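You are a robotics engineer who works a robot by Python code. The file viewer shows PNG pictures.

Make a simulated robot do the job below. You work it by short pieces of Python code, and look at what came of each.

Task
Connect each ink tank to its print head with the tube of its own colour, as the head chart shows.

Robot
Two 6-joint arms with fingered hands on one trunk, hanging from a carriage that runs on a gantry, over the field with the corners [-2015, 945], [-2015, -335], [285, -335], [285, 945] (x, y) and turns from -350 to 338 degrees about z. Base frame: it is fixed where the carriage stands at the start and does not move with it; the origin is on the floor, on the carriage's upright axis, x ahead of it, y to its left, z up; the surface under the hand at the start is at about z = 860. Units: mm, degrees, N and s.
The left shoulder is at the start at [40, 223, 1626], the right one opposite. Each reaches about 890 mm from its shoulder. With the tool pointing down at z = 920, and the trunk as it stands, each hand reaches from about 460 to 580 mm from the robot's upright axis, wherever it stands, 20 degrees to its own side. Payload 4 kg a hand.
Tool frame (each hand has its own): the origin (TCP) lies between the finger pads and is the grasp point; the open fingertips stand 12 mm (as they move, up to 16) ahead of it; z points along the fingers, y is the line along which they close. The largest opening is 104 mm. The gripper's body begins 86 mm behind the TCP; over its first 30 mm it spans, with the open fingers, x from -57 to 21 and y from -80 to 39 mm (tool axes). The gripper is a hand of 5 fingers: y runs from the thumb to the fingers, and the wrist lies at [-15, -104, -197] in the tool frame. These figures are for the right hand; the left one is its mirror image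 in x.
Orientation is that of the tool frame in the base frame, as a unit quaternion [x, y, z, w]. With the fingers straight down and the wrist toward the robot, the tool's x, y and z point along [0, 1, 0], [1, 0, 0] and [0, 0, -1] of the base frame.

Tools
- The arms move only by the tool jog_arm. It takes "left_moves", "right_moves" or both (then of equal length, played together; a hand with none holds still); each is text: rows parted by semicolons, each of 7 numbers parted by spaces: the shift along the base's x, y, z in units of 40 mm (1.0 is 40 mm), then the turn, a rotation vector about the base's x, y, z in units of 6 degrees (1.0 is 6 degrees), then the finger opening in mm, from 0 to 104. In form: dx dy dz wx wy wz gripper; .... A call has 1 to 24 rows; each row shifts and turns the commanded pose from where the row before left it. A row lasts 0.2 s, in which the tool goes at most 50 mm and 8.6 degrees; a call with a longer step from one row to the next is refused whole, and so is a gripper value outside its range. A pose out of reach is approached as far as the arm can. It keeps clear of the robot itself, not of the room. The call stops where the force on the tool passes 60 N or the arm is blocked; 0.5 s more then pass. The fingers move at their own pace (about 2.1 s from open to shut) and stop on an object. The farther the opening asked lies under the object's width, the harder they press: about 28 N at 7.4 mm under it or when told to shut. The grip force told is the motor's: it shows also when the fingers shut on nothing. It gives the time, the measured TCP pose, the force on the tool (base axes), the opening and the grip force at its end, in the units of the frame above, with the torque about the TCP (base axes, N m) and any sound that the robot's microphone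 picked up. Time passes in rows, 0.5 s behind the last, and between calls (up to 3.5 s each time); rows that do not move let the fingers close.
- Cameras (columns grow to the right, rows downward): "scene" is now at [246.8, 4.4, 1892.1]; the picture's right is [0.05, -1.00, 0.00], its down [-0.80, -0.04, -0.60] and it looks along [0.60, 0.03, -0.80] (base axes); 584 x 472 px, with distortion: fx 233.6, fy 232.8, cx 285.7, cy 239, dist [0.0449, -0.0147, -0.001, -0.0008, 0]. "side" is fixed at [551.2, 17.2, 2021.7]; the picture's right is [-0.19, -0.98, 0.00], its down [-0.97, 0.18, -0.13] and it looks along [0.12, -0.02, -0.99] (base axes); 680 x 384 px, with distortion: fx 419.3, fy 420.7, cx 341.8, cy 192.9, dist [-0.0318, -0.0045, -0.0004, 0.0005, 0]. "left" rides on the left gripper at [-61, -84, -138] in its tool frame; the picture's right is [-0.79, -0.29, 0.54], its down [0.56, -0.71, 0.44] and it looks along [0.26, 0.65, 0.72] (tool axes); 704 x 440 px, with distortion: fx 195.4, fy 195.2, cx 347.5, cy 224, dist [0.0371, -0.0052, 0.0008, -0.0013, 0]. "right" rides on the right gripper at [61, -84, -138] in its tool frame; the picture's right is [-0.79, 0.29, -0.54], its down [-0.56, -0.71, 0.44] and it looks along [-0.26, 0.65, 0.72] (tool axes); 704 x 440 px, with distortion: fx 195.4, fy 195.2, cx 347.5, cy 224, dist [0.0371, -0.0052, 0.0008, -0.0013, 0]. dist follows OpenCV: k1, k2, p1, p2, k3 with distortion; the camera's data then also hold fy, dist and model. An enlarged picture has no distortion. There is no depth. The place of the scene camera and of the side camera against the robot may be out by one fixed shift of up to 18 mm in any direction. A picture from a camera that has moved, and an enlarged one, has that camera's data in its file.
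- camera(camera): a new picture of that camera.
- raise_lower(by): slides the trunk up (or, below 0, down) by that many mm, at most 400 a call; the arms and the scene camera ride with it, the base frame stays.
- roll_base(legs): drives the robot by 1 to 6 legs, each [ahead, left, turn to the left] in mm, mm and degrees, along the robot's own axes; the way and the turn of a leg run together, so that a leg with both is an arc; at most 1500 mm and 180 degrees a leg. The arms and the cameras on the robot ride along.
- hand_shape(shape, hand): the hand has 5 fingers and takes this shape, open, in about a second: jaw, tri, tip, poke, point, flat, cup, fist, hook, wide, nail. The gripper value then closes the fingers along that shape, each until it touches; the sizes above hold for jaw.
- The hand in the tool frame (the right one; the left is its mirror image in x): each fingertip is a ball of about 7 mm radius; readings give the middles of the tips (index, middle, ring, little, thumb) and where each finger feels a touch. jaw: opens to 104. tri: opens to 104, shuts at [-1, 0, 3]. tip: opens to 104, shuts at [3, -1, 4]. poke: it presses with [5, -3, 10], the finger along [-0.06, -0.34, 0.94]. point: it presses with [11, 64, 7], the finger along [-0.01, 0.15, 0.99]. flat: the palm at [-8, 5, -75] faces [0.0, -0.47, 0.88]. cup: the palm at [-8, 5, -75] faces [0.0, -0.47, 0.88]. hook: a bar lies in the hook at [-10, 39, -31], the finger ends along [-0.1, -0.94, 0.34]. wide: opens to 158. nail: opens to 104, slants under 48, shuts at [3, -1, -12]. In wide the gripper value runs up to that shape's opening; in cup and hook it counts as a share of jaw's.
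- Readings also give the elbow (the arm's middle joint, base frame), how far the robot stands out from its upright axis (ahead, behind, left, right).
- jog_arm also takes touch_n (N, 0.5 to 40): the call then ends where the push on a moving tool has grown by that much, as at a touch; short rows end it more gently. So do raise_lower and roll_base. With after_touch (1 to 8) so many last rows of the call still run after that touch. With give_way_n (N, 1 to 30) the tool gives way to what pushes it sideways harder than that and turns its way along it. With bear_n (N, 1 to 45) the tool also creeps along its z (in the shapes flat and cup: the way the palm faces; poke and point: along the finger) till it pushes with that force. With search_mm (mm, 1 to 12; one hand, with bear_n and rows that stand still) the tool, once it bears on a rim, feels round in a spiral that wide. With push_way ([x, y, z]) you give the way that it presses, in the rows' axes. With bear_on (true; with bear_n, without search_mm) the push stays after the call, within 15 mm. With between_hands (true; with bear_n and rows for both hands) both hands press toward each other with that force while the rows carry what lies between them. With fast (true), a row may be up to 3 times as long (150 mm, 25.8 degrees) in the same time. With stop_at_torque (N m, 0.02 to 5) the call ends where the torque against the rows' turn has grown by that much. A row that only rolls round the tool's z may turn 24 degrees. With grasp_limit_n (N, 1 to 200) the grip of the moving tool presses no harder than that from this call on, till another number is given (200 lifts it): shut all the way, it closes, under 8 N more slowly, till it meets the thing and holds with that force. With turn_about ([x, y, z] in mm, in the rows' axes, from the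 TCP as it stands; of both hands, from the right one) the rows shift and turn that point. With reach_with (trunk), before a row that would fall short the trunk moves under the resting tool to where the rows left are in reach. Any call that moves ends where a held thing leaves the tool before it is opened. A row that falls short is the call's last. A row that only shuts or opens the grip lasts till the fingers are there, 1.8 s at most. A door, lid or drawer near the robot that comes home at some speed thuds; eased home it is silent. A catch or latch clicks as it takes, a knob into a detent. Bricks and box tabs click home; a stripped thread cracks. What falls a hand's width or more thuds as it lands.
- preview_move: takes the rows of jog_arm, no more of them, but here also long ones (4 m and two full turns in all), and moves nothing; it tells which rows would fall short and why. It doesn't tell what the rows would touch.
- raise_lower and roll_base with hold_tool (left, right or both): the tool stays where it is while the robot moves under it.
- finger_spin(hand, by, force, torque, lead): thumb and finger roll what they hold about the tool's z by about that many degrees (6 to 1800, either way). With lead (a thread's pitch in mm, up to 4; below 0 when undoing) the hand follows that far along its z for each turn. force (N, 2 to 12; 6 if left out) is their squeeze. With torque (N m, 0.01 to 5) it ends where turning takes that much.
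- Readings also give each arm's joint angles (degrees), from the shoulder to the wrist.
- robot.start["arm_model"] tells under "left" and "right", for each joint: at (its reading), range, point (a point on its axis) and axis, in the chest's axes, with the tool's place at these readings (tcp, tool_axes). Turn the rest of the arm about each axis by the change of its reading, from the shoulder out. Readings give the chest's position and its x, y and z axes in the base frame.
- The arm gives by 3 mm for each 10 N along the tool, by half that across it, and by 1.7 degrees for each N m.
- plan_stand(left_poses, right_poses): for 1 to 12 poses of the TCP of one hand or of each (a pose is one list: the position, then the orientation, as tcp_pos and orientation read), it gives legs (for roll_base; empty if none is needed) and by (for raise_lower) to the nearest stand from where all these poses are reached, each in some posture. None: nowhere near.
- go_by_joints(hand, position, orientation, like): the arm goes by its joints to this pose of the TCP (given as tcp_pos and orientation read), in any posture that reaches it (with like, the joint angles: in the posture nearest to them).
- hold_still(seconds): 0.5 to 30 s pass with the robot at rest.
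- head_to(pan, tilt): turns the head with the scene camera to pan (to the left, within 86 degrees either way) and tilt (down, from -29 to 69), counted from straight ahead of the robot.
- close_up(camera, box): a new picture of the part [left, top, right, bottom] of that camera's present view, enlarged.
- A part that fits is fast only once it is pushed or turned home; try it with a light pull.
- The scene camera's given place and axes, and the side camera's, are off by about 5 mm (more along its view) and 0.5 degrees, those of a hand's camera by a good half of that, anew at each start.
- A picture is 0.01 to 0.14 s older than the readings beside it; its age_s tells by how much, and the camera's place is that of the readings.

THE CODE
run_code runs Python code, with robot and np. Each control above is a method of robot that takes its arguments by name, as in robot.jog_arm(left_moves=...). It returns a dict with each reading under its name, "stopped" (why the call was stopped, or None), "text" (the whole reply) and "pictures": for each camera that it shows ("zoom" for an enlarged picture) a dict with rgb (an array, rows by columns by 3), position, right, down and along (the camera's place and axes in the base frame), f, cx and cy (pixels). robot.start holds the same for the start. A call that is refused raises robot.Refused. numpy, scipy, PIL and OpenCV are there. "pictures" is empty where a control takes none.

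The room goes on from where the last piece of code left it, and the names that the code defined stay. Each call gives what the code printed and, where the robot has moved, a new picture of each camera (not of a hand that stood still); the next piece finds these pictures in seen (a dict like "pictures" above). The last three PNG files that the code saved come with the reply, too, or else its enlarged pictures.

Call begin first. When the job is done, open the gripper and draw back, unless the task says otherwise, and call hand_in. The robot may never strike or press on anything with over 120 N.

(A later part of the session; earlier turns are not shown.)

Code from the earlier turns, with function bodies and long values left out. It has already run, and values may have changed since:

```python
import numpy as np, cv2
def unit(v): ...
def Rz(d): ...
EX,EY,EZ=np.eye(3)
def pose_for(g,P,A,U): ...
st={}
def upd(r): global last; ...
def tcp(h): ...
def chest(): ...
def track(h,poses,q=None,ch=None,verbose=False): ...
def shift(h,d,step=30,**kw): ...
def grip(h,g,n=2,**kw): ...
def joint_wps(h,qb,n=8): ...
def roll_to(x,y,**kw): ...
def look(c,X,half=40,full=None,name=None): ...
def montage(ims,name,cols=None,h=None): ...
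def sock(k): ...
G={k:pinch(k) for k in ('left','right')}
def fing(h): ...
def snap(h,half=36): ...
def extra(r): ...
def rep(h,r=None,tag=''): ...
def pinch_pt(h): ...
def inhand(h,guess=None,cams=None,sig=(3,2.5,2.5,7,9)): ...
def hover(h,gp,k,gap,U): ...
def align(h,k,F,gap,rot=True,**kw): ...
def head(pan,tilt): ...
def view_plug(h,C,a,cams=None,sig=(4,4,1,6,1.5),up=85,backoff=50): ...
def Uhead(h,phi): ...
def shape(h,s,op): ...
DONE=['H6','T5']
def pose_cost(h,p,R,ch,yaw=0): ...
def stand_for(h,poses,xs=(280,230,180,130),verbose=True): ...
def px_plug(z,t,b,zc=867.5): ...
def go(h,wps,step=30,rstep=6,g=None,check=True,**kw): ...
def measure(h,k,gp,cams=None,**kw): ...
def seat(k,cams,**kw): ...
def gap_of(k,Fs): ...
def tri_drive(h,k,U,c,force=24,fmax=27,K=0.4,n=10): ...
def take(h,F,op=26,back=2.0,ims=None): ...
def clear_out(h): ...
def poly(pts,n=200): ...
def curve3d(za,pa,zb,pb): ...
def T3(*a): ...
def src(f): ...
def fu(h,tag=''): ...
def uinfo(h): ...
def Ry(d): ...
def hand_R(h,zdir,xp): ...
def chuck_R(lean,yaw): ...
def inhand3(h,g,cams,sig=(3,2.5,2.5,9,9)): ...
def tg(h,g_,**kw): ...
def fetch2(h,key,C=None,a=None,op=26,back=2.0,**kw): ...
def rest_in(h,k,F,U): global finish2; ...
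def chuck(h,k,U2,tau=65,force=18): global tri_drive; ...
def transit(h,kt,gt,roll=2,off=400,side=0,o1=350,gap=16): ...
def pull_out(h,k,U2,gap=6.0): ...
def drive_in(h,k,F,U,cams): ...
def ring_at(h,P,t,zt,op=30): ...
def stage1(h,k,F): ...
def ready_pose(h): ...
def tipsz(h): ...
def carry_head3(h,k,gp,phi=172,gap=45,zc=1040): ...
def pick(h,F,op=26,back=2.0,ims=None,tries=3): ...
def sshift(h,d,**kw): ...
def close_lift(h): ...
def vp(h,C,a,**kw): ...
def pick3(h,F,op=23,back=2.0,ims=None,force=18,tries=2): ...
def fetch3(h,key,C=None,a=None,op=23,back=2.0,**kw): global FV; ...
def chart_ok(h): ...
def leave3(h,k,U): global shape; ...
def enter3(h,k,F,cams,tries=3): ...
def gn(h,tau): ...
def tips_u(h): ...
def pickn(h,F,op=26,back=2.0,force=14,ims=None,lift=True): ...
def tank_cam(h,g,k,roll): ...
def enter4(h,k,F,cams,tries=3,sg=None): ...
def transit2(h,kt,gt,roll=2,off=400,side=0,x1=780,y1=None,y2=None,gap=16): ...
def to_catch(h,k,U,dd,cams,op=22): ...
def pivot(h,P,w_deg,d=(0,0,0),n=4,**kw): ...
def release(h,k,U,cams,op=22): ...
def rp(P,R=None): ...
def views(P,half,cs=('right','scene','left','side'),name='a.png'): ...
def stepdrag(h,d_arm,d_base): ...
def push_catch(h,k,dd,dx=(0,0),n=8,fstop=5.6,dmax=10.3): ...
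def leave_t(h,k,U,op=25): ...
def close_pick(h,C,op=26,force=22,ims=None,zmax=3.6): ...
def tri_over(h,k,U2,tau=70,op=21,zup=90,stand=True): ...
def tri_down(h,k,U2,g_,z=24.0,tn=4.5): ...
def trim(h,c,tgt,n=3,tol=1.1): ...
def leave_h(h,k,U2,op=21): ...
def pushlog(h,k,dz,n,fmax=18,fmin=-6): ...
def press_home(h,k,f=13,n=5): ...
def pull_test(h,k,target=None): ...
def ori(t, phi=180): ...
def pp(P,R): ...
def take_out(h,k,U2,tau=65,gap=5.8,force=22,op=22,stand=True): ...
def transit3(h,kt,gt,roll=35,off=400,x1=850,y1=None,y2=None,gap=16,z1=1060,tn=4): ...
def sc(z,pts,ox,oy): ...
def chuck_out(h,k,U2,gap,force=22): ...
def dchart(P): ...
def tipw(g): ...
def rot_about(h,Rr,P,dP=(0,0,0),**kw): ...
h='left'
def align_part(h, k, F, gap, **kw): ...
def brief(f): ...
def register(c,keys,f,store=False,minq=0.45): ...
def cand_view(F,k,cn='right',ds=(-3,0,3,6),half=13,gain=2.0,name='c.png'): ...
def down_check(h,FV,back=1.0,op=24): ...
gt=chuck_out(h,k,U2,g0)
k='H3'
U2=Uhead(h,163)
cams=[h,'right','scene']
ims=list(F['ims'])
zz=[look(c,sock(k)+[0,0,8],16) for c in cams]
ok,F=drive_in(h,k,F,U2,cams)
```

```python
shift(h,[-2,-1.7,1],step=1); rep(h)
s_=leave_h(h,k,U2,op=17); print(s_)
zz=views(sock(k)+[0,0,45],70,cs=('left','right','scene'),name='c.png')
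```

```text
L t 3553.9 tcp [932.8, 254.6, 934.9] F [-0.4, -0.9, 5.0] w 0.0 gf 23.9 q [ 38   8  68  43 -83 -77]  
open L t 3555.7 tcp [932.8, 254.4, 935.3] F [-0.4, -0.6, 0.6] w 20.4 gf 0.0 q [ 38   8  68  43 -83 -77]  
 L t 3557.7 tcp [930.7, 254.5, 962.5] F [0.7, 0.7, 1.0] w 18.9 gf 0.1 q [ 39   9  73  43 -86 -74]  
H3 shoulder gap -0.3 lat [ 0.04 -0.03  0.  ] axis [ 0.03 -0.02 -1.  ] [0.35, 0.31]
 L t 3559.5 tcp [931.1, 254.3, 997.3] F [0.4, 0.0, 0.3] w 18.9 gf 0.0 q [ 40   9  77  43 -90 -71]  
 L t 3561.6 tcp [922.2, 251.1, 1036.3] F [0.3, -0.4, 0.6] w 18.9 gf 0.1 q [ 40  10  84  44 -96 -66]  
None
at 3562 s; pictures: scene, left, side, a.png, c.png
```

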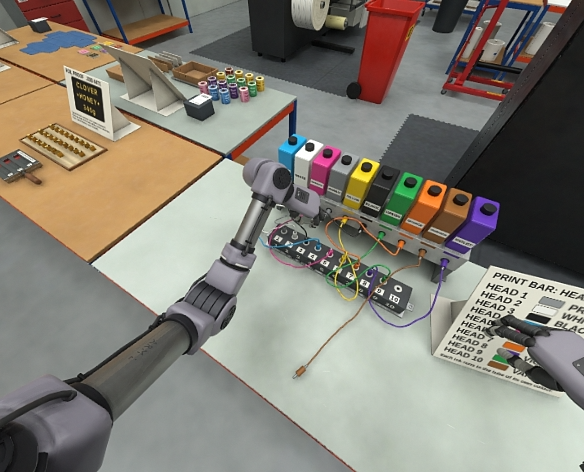

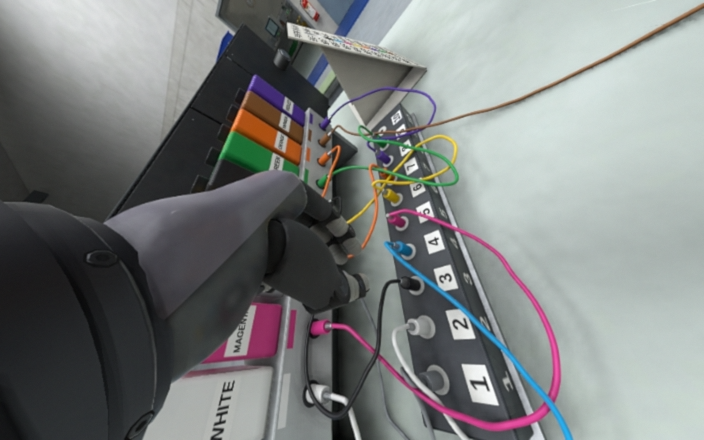

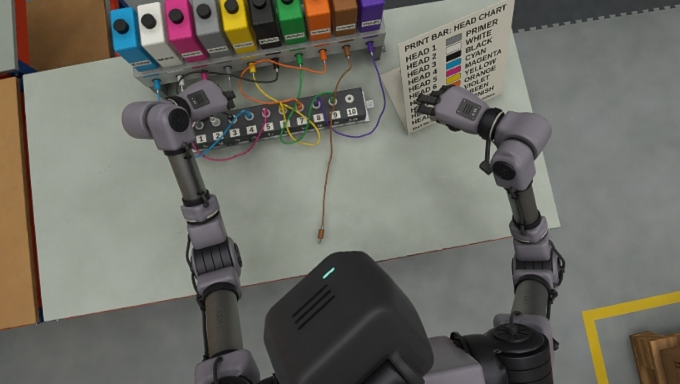

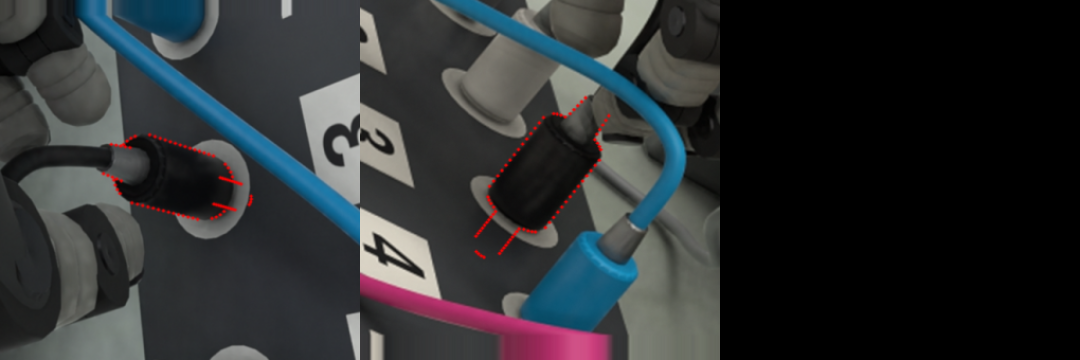

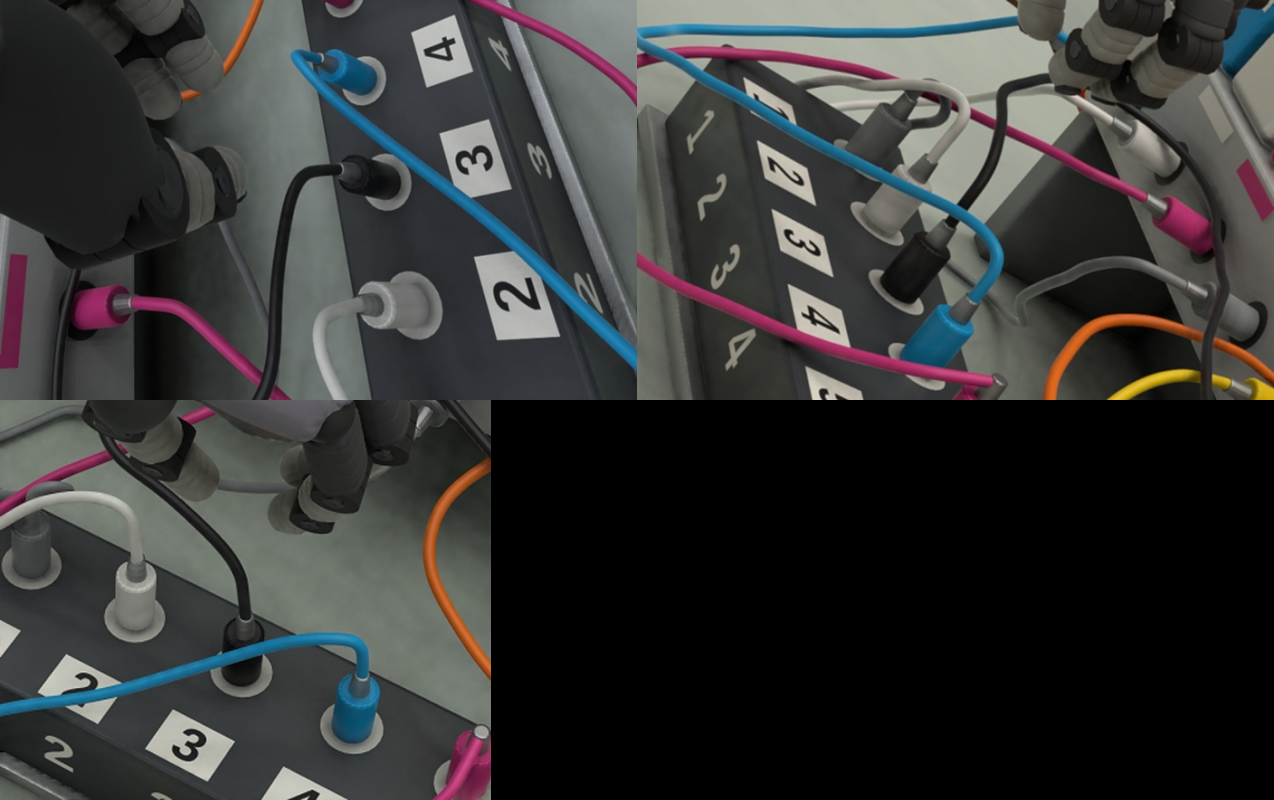

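```python
clear_out(h); shape(h,'nail',26)
z=look('side',[640,40,867],110); montage([z['rgb']],'d.png',1,h=z['rgb'].shape[0])
print(brief(pose_cost)); print(brief(stand_for))
```

```text
obs L t 3566.6 tcp [789.1, 245.2, 1086.2] F [0.4, -0.5, -0.2] w 18.9 gf 0.1 q [ 13  24 126  43 -88  50]  
(1000000000.0, None) =best
 Rz yaw () =Rc
 seedq R, h () =q0
 ik h, Rc T p, ch - @ Rc T R @ q0 30 ('it',) () =q, e
 e 1 bool(>) q 4 0 bool(>) <code object <lambda> at 0x7f00e22bee30, file "<string>", line 11> =pen
 pen q 1 2 32 5 () pen q 2 45 122 8 () + pen q 4 -100 -35 8 () + pen q 5 -150 150 8 () + pen q 3 -110 110 15 () + pen q 0 -25 70 10 () + =c
 c, best 0 bool(<) c, q =best
 c 100000000.0 bool(<) best RET
 best RET

chest () =cp, _
 np mean|self poses p R =p, R
 p 1 =R
 =p
 () =ym
 =res
 cp 0 cp 1 xs x o =x
 (150, 220, 290, 360, 430, 500) =o, x
 float np clip|self ym sgn h () o * + -330 940 () () =o
 =x
 + =cands
 enumerate cands () =i
 =x, y
 poses p R =p, R
 pose_cost h, p R np array|self x, y cp 2 () () =cs
 =p
 =R
 sum <code object <genexpr> at 0x7f00e22bf030, file "<string>", line 20> cs () () i 0 bool(==) 0 0.7 280 x - 200 / + abs y, cp 1 - () 1500 / + + =c
 res append|self c x, y cs a b =a
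 =b
 b None b round|self () astype|self int () tolist|self () =b
 =a
 () i 0 bool(==) c 0.5 bool(<) min res <code object <lambda> at 0x7f00e22d6170, file "<string>", line 23> ('key',) () =b
 verbose print 'stand' round b 0 1 () round b 1 () round b 2 () b 3 () b 0 30 bool(<)  b 1 b 2 RET
 =R
 =p
 =o
 =x
 =R
 =p
 =b
 =a
at 3570 s; pictures: scene, left, side, d.png
```

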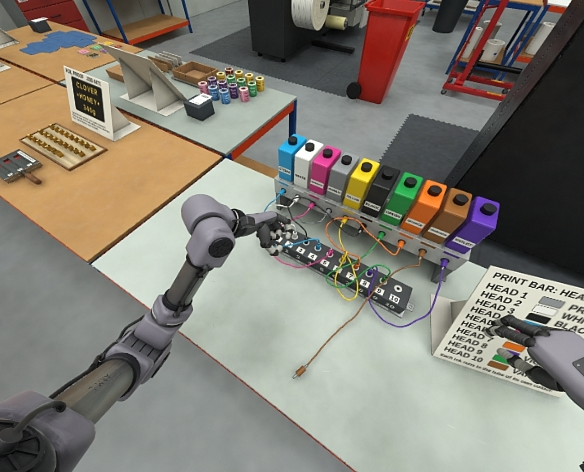

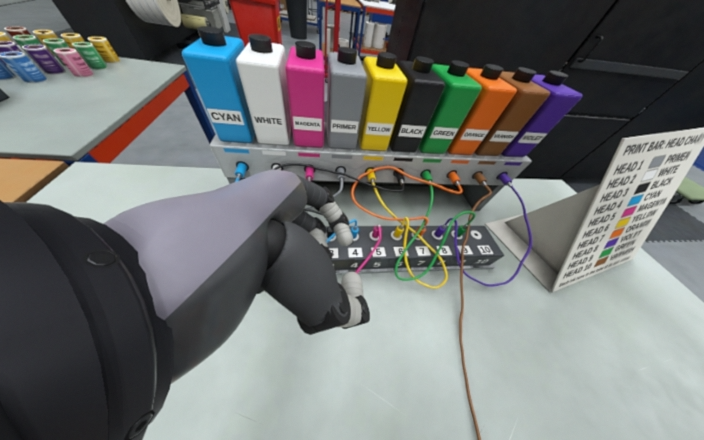

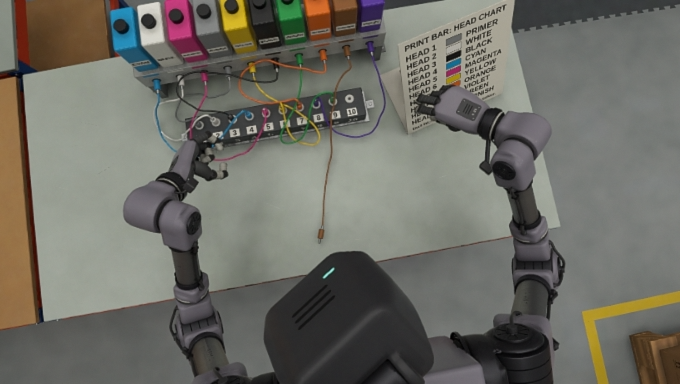

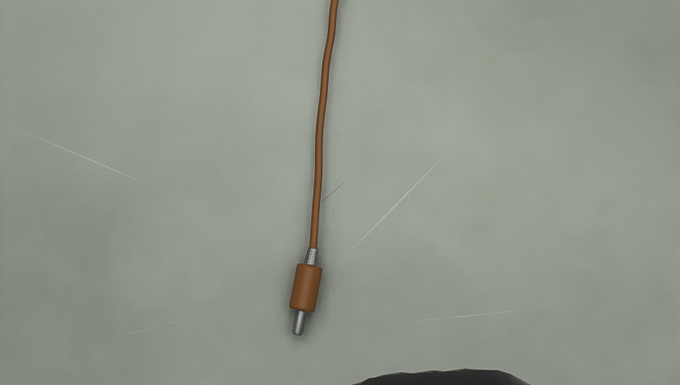

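```python
C_,a_=px_plug(z,(297,335),(313,248)); print(C_,a_,np.degrees(np.arctan2(a_[1],a_[0])))
poses=[pose_for(G[h],C_,a_,EZ),pose_for(G[h],C_-a_*50+[0,0,85],a_,EZ),pose_for(G[h],C_-a_*50+[0,0,160],a_,EZ)]
cz=chest()[0][2]; res=[]
for yaw in (-35,-45,-55):
    for fx,fy in ((362,207),(400,210),(400,270),(340,270),(450,230)):
        c2=C_[:2]-(Rz(yaw)@np.array([fx,fy,0.]))[:2]
        if c2[0]>283: continue
        cs=[pose_cost(h,p_,R_,np.array([c2[0],c2[1],cz]),yaw) for p_,R_ in poses]
        res.append((round(sum(c[0] for c in cs),1),yaw,c2.round(),[None if c[1] is None else c[1].round().astype(int).tolist() for c in cs]))
for r_ in sorted(res,key=lambda x:x[0])[:8]: print(r_)
print(brief(track)); print(brief(joint_wps)); print(brief(head))
```

```text
[588.55  69.6  867.5 ] [-0.94  0.35  0.  ] 159.50978900606776
(np.float64(0.0), -55, array([211., 247.]), [[-4, 17, 109, 58, -90, -21], [5, 26, 113, 68, -95, -11], [9, 32, 121, 76, -98, 1]])
(np.float64(0.1), -55, array([187., 277.]), [[3, 15, 102, 57, -92, -23], [12, 22, 105, 65, -98, -14], [16, 27, 113, 72, -102, -3]])
(np.float64(0.4), -55, array([142., 306.]), [[12, 16, 90, 57, -92, -27], [22, 21, 91, 63, -99, -20], [25, 24, 100, 69, -105, -9]])
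(np.float64(1.1), -45, array([115., 162.]), [[8, 23, 93, 66, -97, -34], [18, 27, 94, 72, -104, -26], [21, 32, 102, 80, -107, -15]])
(np.float64(1.3), -45, array([186., 179.]), [[1, 15, 105, 59, -98, -29], [10, 21, 108, 67, -105, -19], [14, 26, 116, 76, -108, -7]])
(np.float64(1.5), -55, array([138., 242.]), [[3, 25, 98, 67, -88, -26], [12, 32, 99, 74, -95, -18], [15, 38, 107, 82, -97, -8]])
(np.float64(2.5), -45, array([157., 204.]), [[7, 14, 97, 57, -99, -31], [17, 18, 99, 64, -106, -22], [21, 22, 107, 72, -111, -11]])
(np.float64(3.0), -35, array([155.,  43.]), [[1, 25, 101, 69, -101, -38], [11, 29, 103, 77, -108, -29], [14, 36, 111, 87, -109, -17]])
ch chest () ch =cp, cR
 q jq h () q =q
 0 =worst
 999 =mm
 =qs
 poses =p, R
 ik h, cR T p, cp - @ cR T R @ q () =q, e
 max worst, e () =worst
 min mm margin h, q () () =mm, qs
 append|self q () verbose print np round|self q () round e 1 () () worst, mm np array|self qs () RET

jq h () =qa
 chest () =cp, cR
 =out
 np linspace|self 0 1 n 1 + () 1 None =t
 fk h, qa np array|self qb float () qa - t * + () =p, R
 out append|self cR, p @ cp + cR, R @ () out RET

upd robot head_to|self pan, tilt ('pan', 'tilt') () ()
at 3570 s; pictures: none, as the robot has not moved
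```

```python
roll_to(205,250)
r=upd(robot.roll_base(legs=[[0,0,-55.0]])); print(st['chest position'],st['robot x, y, heading'],r['stopped'],extra(r))
rep(h); rep('right')
head(30,62)
FV=view_plug(h,C_*[1,1,0]+[0,0,867.],a_,sig=(4,4,1,6,1.5))
print(FV['C'],FV['a'],FV['score']); montage(FV['ims'],'a.png',h=300)
```

```text
rolled [205.7, 250.4, 1344.4] [204.8, 252.3, -0.1] None []
[205.9, 250.2, 1344.4] [203.5, 251.8, -55.6] None []
 L t 3574.8 tcp [687.9, -38.0, 1086.8] F [-0.2, 0.9, -0.6] w 26.4 gf 0.1 q [ 13  24 126  43 -88  50]  
 R t 3574.8 tcp [312.3, -309.5, 1117.3] F [0.6, 1.0, 0.2] w 24.2 gf 0.1 q [ 14  33 126  67 -71 -27]  
plug [586.26  68.6  867.21] dir 159.3 pitch -0.0 score [0.5, 0.31] off [-1.86 -1.66]
[586.26  68.6  867.21] [-0.94  0.35 -0.  ] [0.5, 0.31]
at 3578 s; pictures: scene, right, left, side, a.png
```

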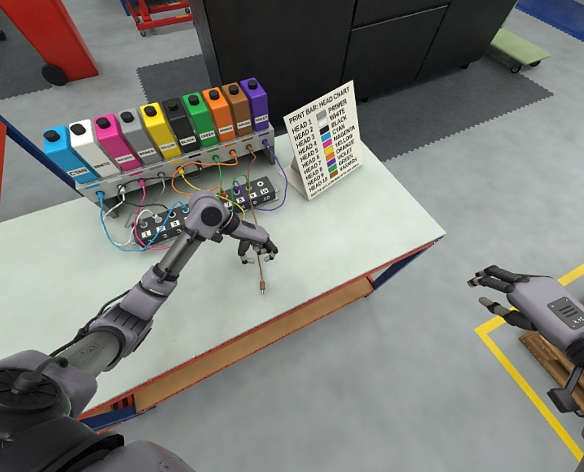

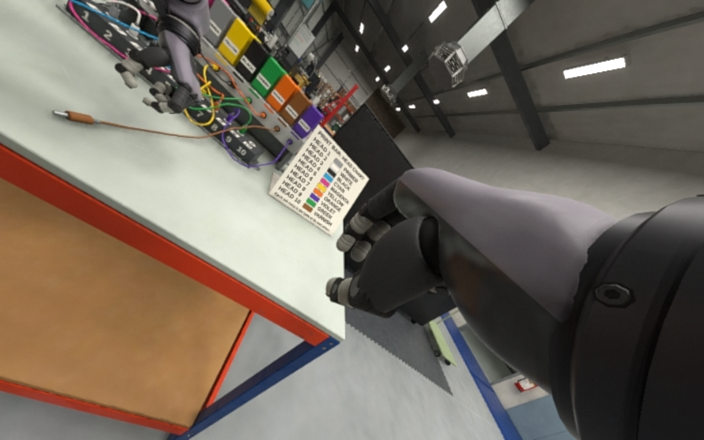

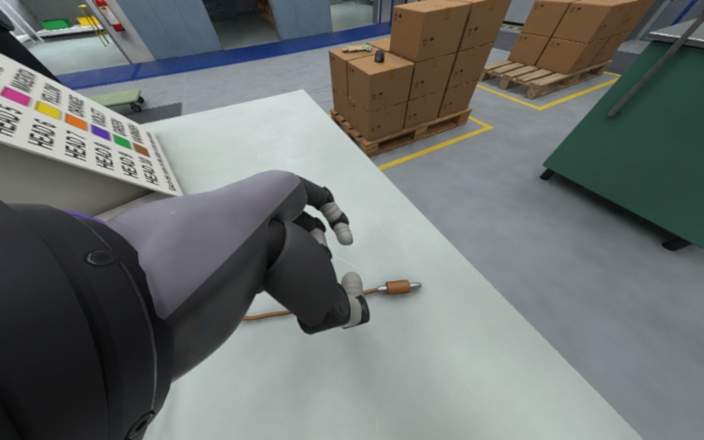

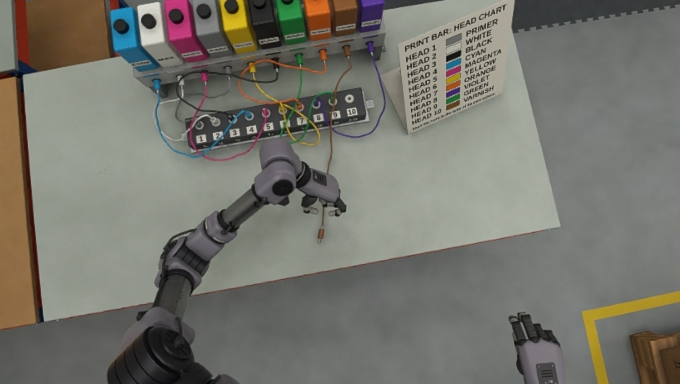

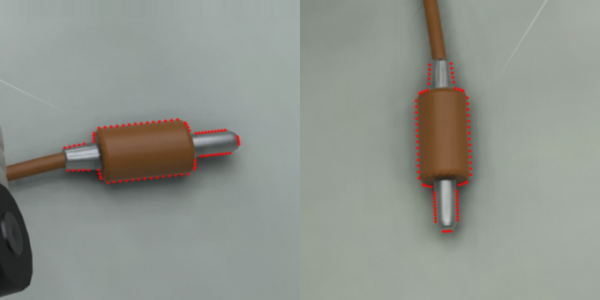

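```python
okd=down_check(h,FV,back=3.0); print(okd)
if okd:
    gp,ims=close_pick(h,FV['C'],op=24,force=24); print(gp, st[h+'_touch'])
else: montage([snap(h),look('scene',FV['C'],35)['rgb']],'c.png',2,h=300)
```

```text
down L t 3582.7 tcp [586.0, 68.6, 854.3] F [-0.6, -0.2, 2.7] w 24.0 gf 0.0 q [ -3  18 108  58 -90 -21] touch row 12 
  pinch-C [-0.1   0.52  0.04]
  w 24.0 gf 0.0 idx [-8.8, 18.6, -12.0] thumb [-1.5, -20.0, -13.0] touch [None, [3.7, -14.4, -5.5]] []
  tips z idx 867.2 mid 890.2 th 867.6 F [-0.6, 1.0, 3.2] touch [True, True, False, False, True] w 24.5 gf 0.0
[array([584. ,  54.5, 858.8]), array([608.5,  63.2, 868.4]), None, None, array([594.5,  80.9, 858.7])]
False
at 3584 s; pictures: scene, left, side, c.png
```

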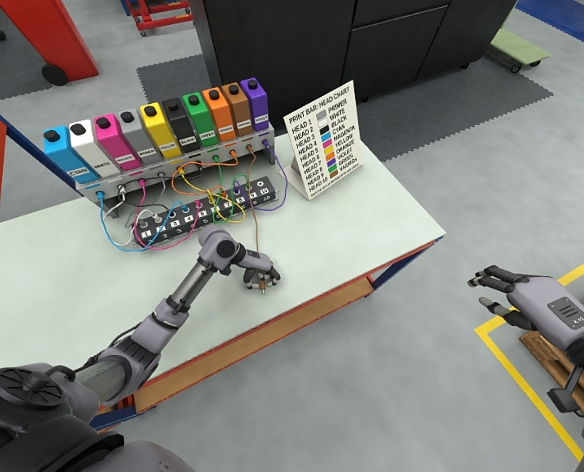

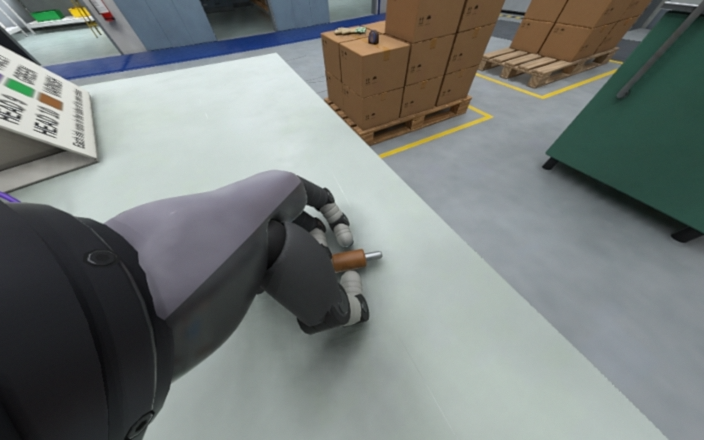

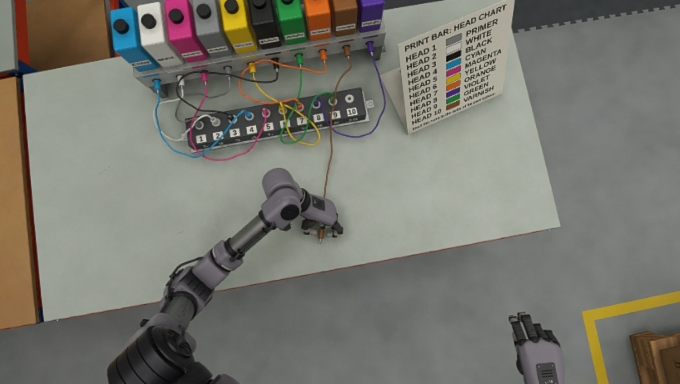

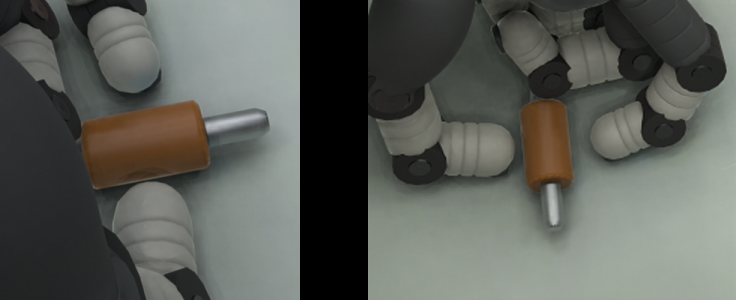

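```python
a=unit(FV['a']*[1,1,0]); lat=np.cross(EZ,a)
shift(h,[0,0,5],step=2.5); shift(h,-a*3.0-lat*0.8,step=2)
r=shift(h,[0,0,-6],step=1.5,touch_n=2)
try: grip(h,24,3,bear_n=3,push_way=[0,0,-1])
except RuntimeError as e: print('(cut)')
tipsz(h); p,R=tcp(h); T_=[None if t is None else (p+R@np.array(t)).round(1) for t in st[h+'_touch']]; print(T_, (pinch_pt(h)-FV['C'])@a)
montage([snap(h),look('scene',FV['C'],35)['rgb']],'c.png',2,h=300)
if T_[1] is None:
    gp,ims=close_pick(h,FV['C'],op=24,force=24); print(gp, st[h+'_touch'])
```

```text
tips z idx 869.9 mid 892.9 th 869.1 F [0.1, 0.7, 3.2] touch [False, False, False, False, True] w 24.6 gf 0.1
[None, None, None, None, array([597.6,  81.4, 860.3])] -5.690404110560013
  tips z idx 869.7 mid 892.8 th 869.0 F [-1.2, 1.3, 2.4] touch [False, False, False, False, True] w 24.5 gf 0.1
  tips z idx 869.6 mid 899.4 th 869.8 F [-2.2, 0.6, 3.3] touch [True, False, False, False, True] w 10.8 gf 5.2
  w 7.8 gf 10.7 idx [-7.5, 9.0, -12.2] thumb [1.0, -13.6, -13.5] touch [[-5.2, 5.2, -10.4], [0.5, -8.7, -10.4]] []
inhand dC(a,lat,u) [ 7.18 -3.62 -2.03] yaw,pitch [-4.73  2.61] score [0.41, 0.29] off [-0.15 -3.31]
  plug beyond tips 2.0
(array([-8.05, -5.87, -7.5 ]), array([-0.84, -0.29,  0.45]), array([-0.46, -0.06, -0.89])) [[-5.2, 5.2, -10.4], None, None, None, [0.5, -8.7, -10.4]]
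at 3593 s; pictures: scene, left, side, c.png, a.png
```

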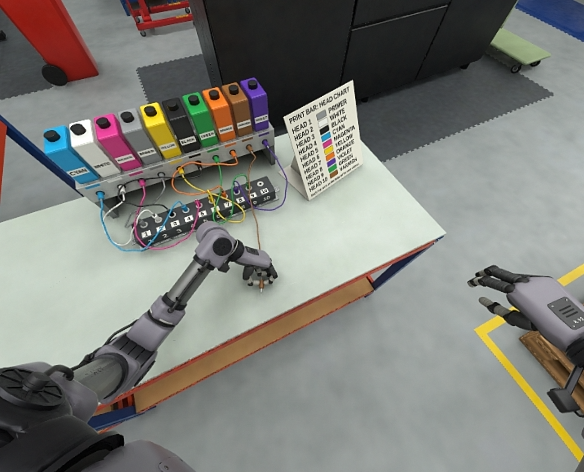

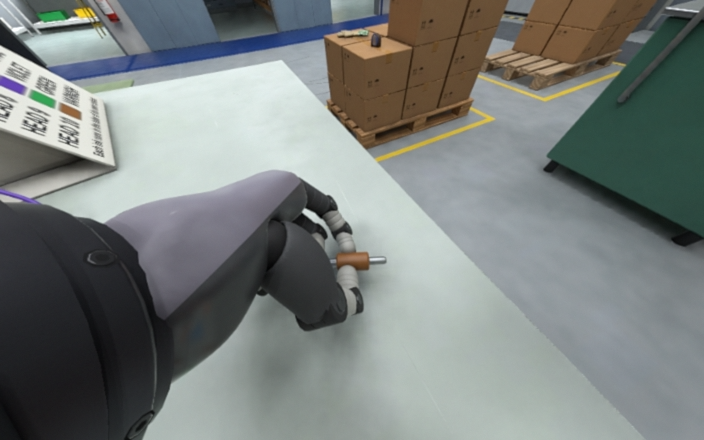

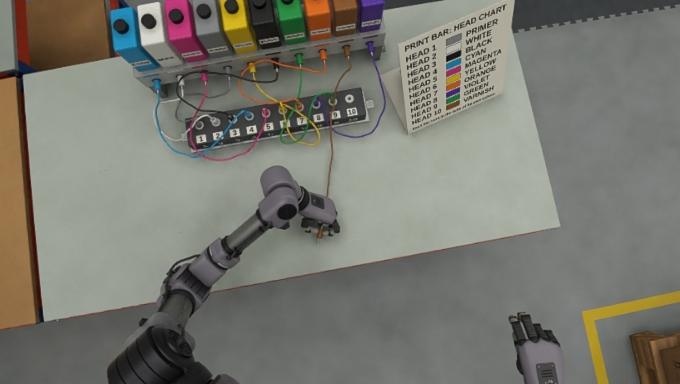

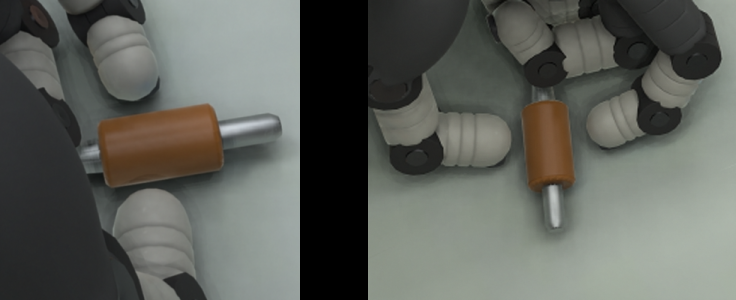

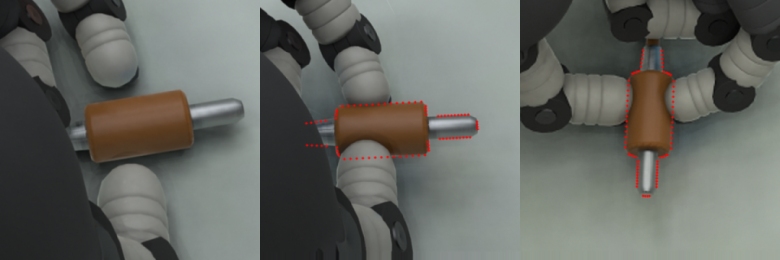

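```python
def dirv(d): return np.array([np.cos(np.radians(d)),np.sin(np.radians(d)),0.])
go(h,[pose_for(gp,[615,50,930],dirv(168),EZ),pose_for(gp,[660,-35,1000],dirv(-148),EZ)],step=10,rstep=4); tipsz(h)
def leg_to(x,y,hd,**kw):
    cp,cR=chest(); h0=np.degrees(np.arctan2(cR[1,0],cR[0,0])); th=np.radians(hd-h0)
    d=(cR.T@(np.array([x,y,0.])-cp*[1,1,0]))[:2]
    M=np.eye(2) if abs(th)<1e-3 else np.array([[np.sin(th),-(1-np.cos(th))],[1-np.cos(th),np.sin(th)]])/th
    v=np.linalg.solve(M,d)
    r=upd(robot.roll_base(legs=[[float(v[0]),float(v[1]),float(hd-h0)]],**kw)); print('leg',st['chest position'],st['robot x, y, heading'],r['stopped'],extra(r)); return r
p,R=tcp(h); q=None
for x_,y_,hd in ((205,250,-55),(205,60,-37),(225,-130,-18),(270,-325,0)):
    w,mm,qs=track(h,[(p,R)],q=q,ch=(np.array([x_,y_,1344.5]),Rz(hd))); q=qs[-1]; print(x_,y_,hd,round(w,1),round(mm),q.round())
```

```text
tips z idx 1004.0 mid 1037.3 th 1002.3 F [1.0, 0.0, 0.3] touch [True, False, False, False, True] w 7.8 gf 10.8
205 250 -55 0.1 22 [  7.   3. 122.  16. -88.  29.]
205 60 -37 0.0 12 [ -2.  13. 132.  34. -90.  23.]
225 -130 -18 0.0 13 [ -5.  33. 131.  60. -82.  15.]
270 -325 0 0.0 27 [  2.  46. 117.  83. -84.  -7.]
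at 3597 s; pictures: scene, left, side
```

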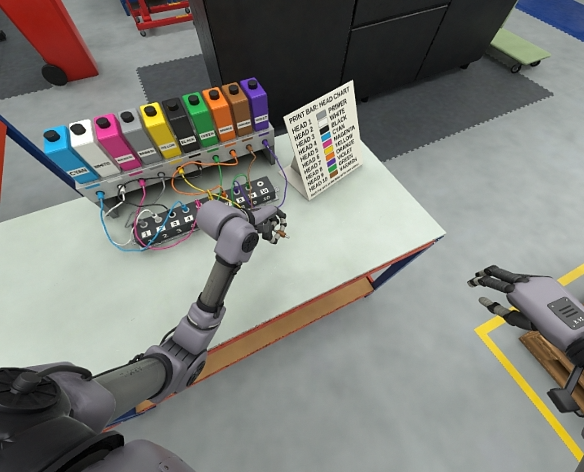

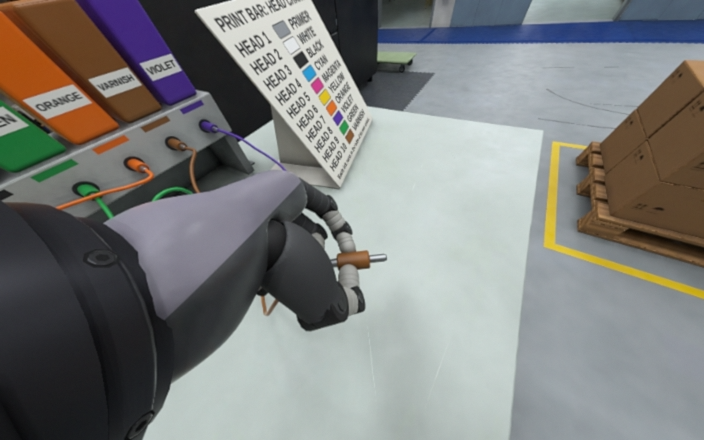

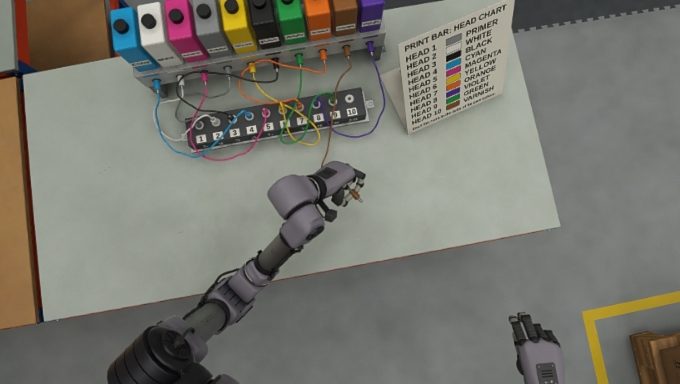

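```python
for x_,y_,hd in ((195,60,-37),(215,-130,-18),(265,-320,0)):
    r=leg_to(x_,y_,hd,hold_tool=h); rep(h)
    if r['stopped']: break
tipsz(h); head(32,55)
zz=views([800,0,930],170,cs=('left','scene','right','side'),name='c.png')
```

```text
leg [194.0, 60.1, 1344.9] [196.8, 59.4, -37.2] None []
 L t 3601.4 tcp [665.6, -33.5, 991.1] F [0.4, -0.4, -0.2] w 7.8 gf 10.5 q [ -1  14 131  35 -90  23]  
leg [214.0, -130.2, 1344.9] [213.9, -130.8, -18.6] None []
 L t 3605.9 tcp [665.1, -38.0, 990.6] F [-1.2, 0.2, -0.4] w 7.3 gf 10.6 q [ -3  32 130  60 -83  14]  
leg [263.6, -318.3, 1344.6] [263.8, -316.3, 0.4] None []
 L t 3610.4 tcp [661.4, -35.0, 989.6] F [0.1, -0.7, -1.1] w 7.4 gf 10.5 q [  3  43 118  81 -86  -6]  
  tips z idx 1002.1 mid 1036.8 th 1002.3 F [0.1, -0.7, -1.1] touch [True, False, False, False, True] w 7.4 gf 10.5
at 3612 s; pictures: scene, right, left, side, c.png
```

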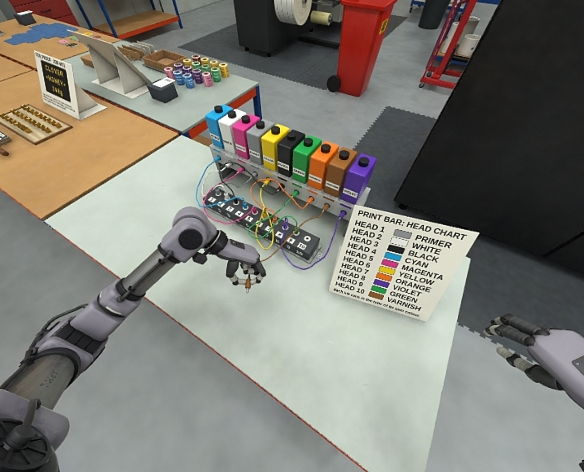

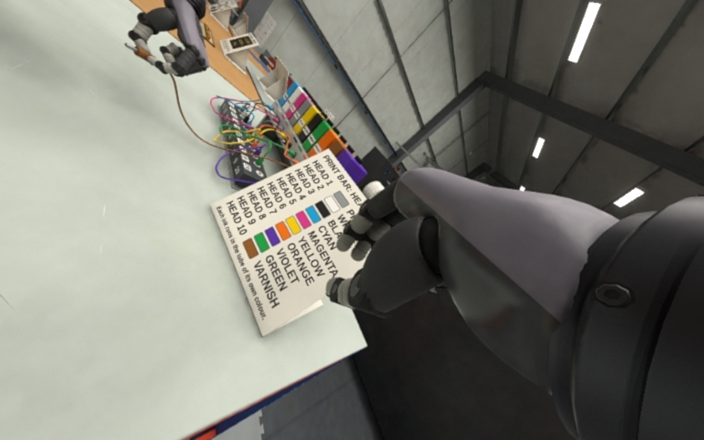

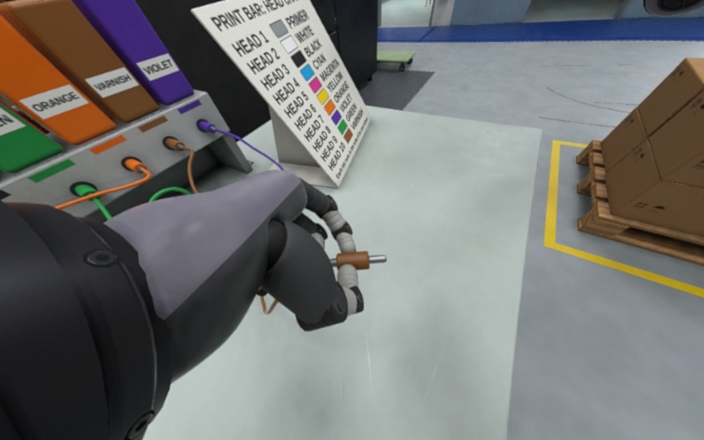

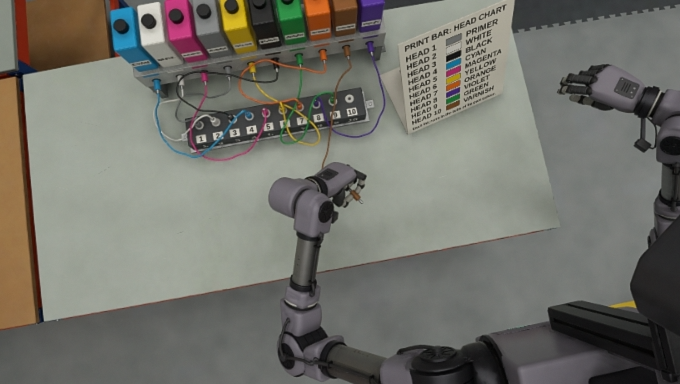

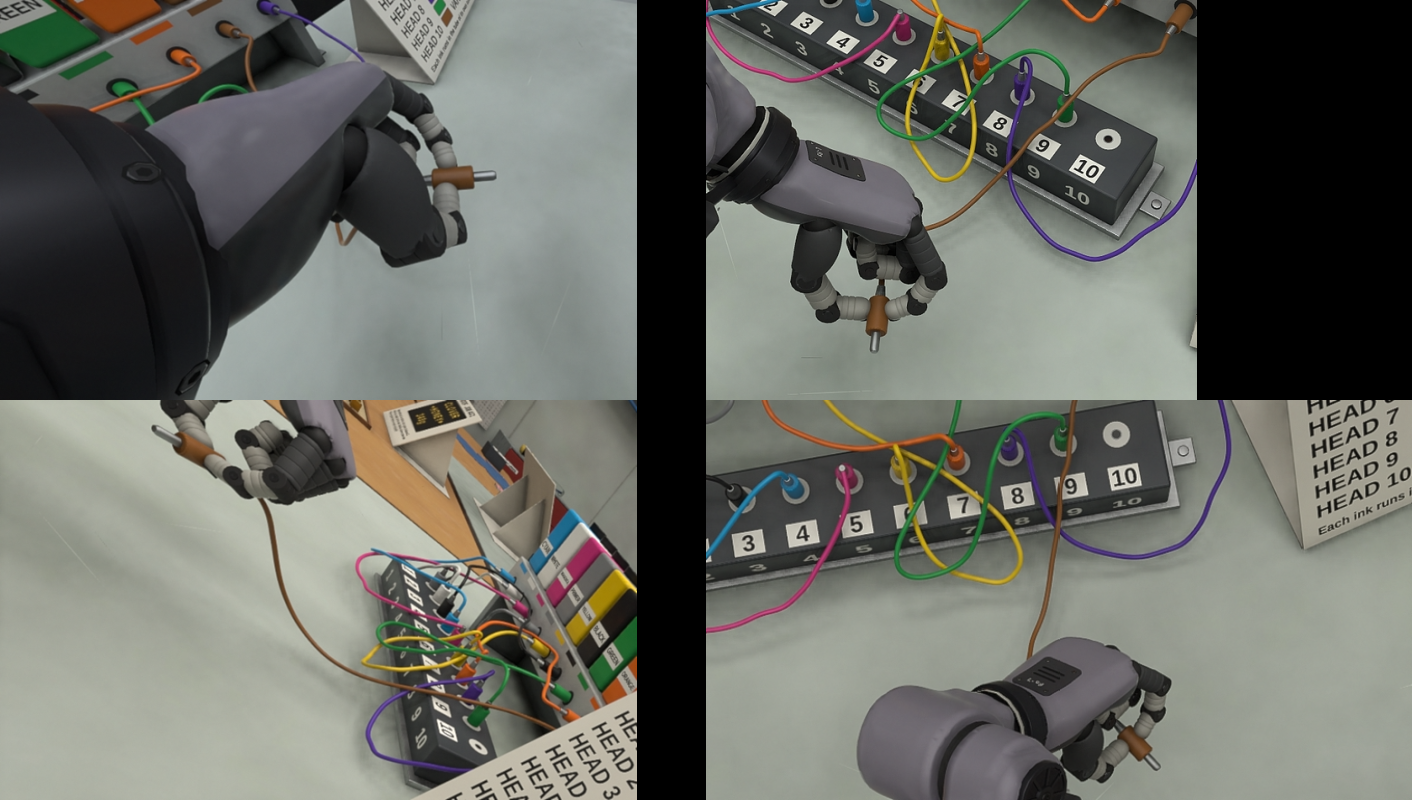

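```python
k='H10'; S=sock(k); phi=162; U=Uhead(h,phi)
Fi=inhand(h,guess=gp,cams=[h,'scene']); gp=Fi['g']
roll_to(280,-332,hold_tool=h)
a0=tcp(h)[1]@gp[1]
go(h,[pp([740,-55,1040],ori(0.2,phi)),pp([790,-62,1080],ori(0.45,phi)),pp([840,-70,1100],ori(0.8,phi)),pp([875,-72,1095],ori(1,phi))],step=12,rstep=4); tipsz(h)
r=go(h,[hover(h,gp,k,110,U),hover(h,gp,k,70,U)],step=6,touch_n=3); rep(h); fing(h)
zz=views(sock(k)+[-30,40,30],120,cs=('left','scene','right','side'),name='c.png')
```

```text
inhand dC(a,lat,u) [ 4.96 -0.13 -2.3 ] yaw,pitch [-4.26  5.97] score [0.54, 0.47] off [-0.29 -1.69]
rolled [282.1, -333.2, 1345.5] [282.7, -331.7, 0.0] None []
  tips z idx 1099.4 mid 1129.7 th 1099.4 F [0.2, -0.8, 0.1] touch [True, False, False, False, True] w 6.8 gf 10.5
 L t 3624.0 tcp [943.8, -69.8, 1015.0] F [0.4, -0.7, -0.5] w 6.9 gf 10.6 q [ 13   8 100  44 -38 -94]  
  w 6.9 gf 10.6 idx [-6.9, 8.5, -12.3] thumb [0.1, -13.8, -12.9] touch [[-5.2, 4.6, -11.1], [-1.0, -8.7, -10.1]] []
at 3624 s; pictures: scene, right, left, side, c.png
```

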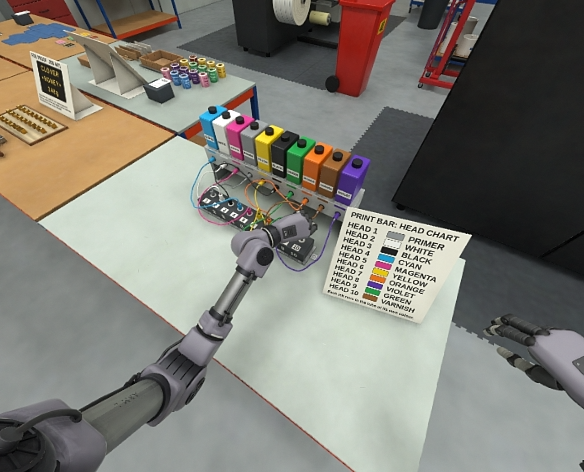

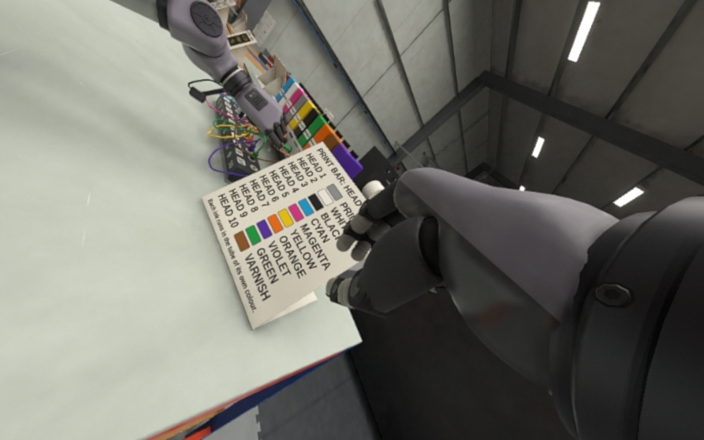

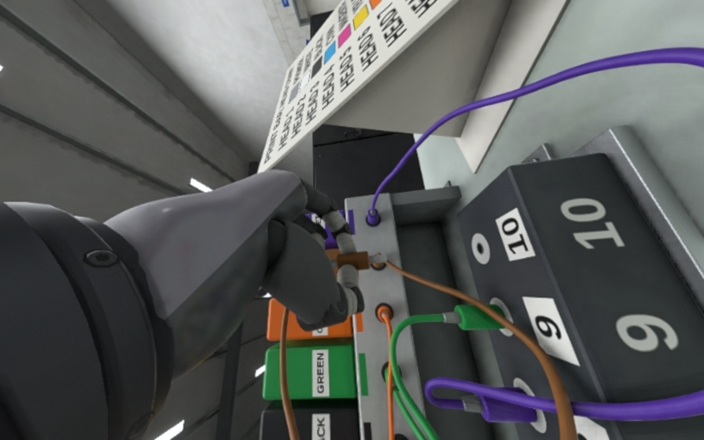

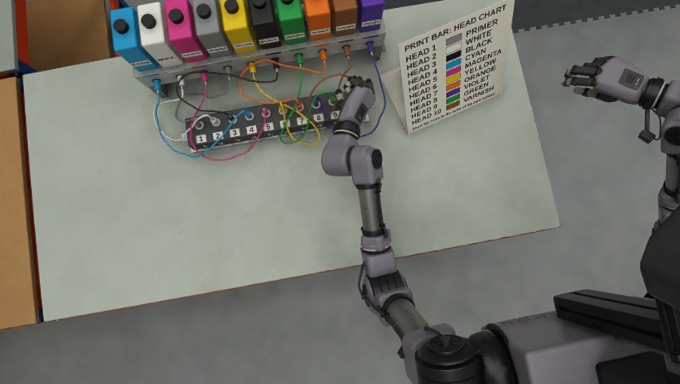

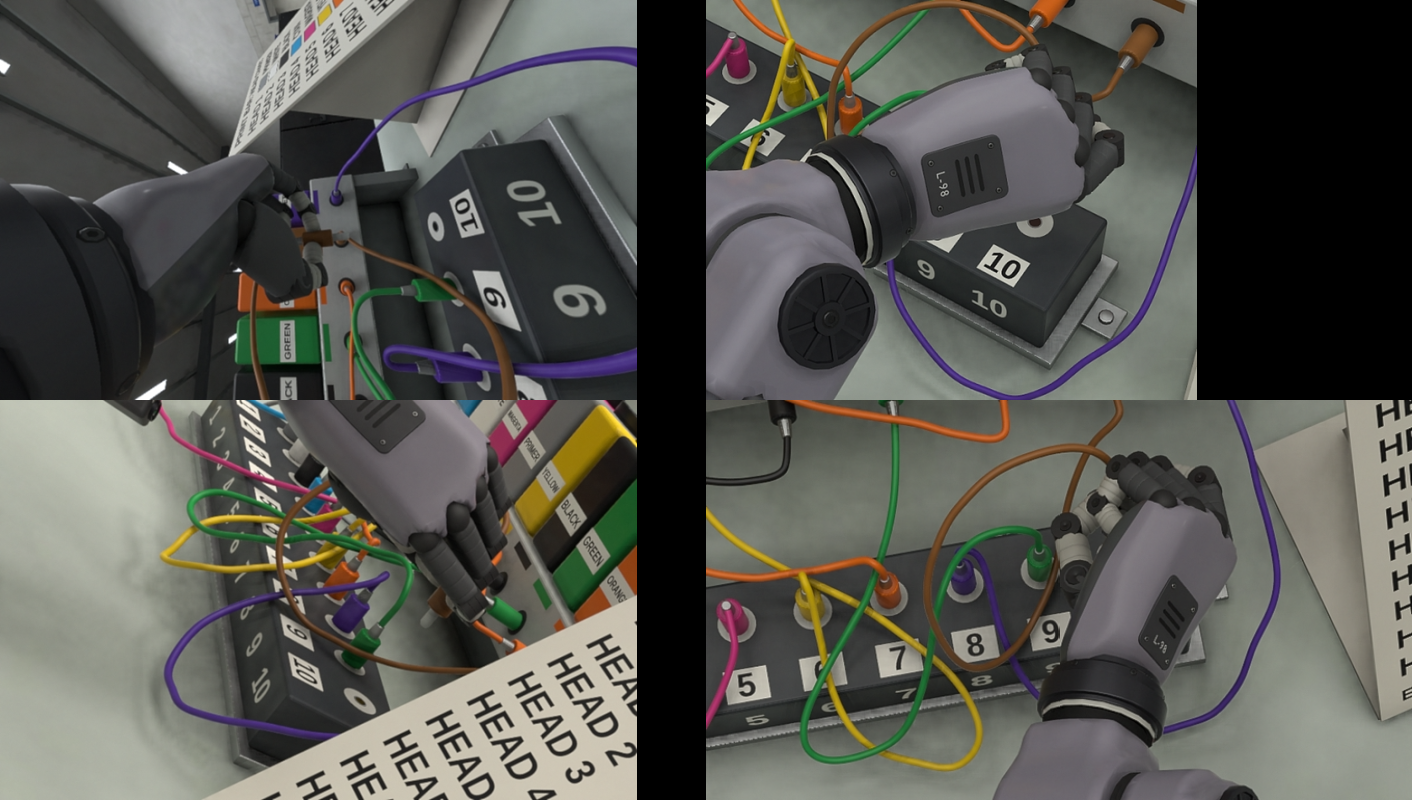

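```python
r=go(h,[hover(h,gp,k,24,U)],step=4,touch_n=3); rep(h); fing(h)
cams=[h,'right']
F=measure(h,k,gp,cams=cams,sig=(2,1.3,1.2,3,8)); 
montage(F['ims'],'a.png',2,h=360)
zz=views(sock(k)+[0,15,25],50,cs=('left','right'),name='c.png')
```

```text
L t 3626.8 tcp [941.4, -69.9, 968.5] F [-0.4, 0.5, -0.2] w 6.9 gf 10.7 q [  12    8   94   52  -32 -103]  
  w 6.9 gf 10.7 idx [-6.9, 8.5, -12.3] thumb [0.1, -13.8, -12.9] touch [[-4.8, 4.0, -11.3], [-1.0, -9.8, -10.1]] []
[('left', [0.0, 0.2, -0.0], ['H10']), ('right', [-0.5, -0.8, -2.1], ['H10'])]
meas lat [-0.66  1.17  0.  ] gap 23.8 axis [-0.04 -0.02 -1.  ] ang 2.7 score [0.42, 0.27] | inhand [ 5.03 -0.89 -5.18] [-3.89  8.62]
at 3627 s; pictures: scene, left, side, a.png, c.png
```

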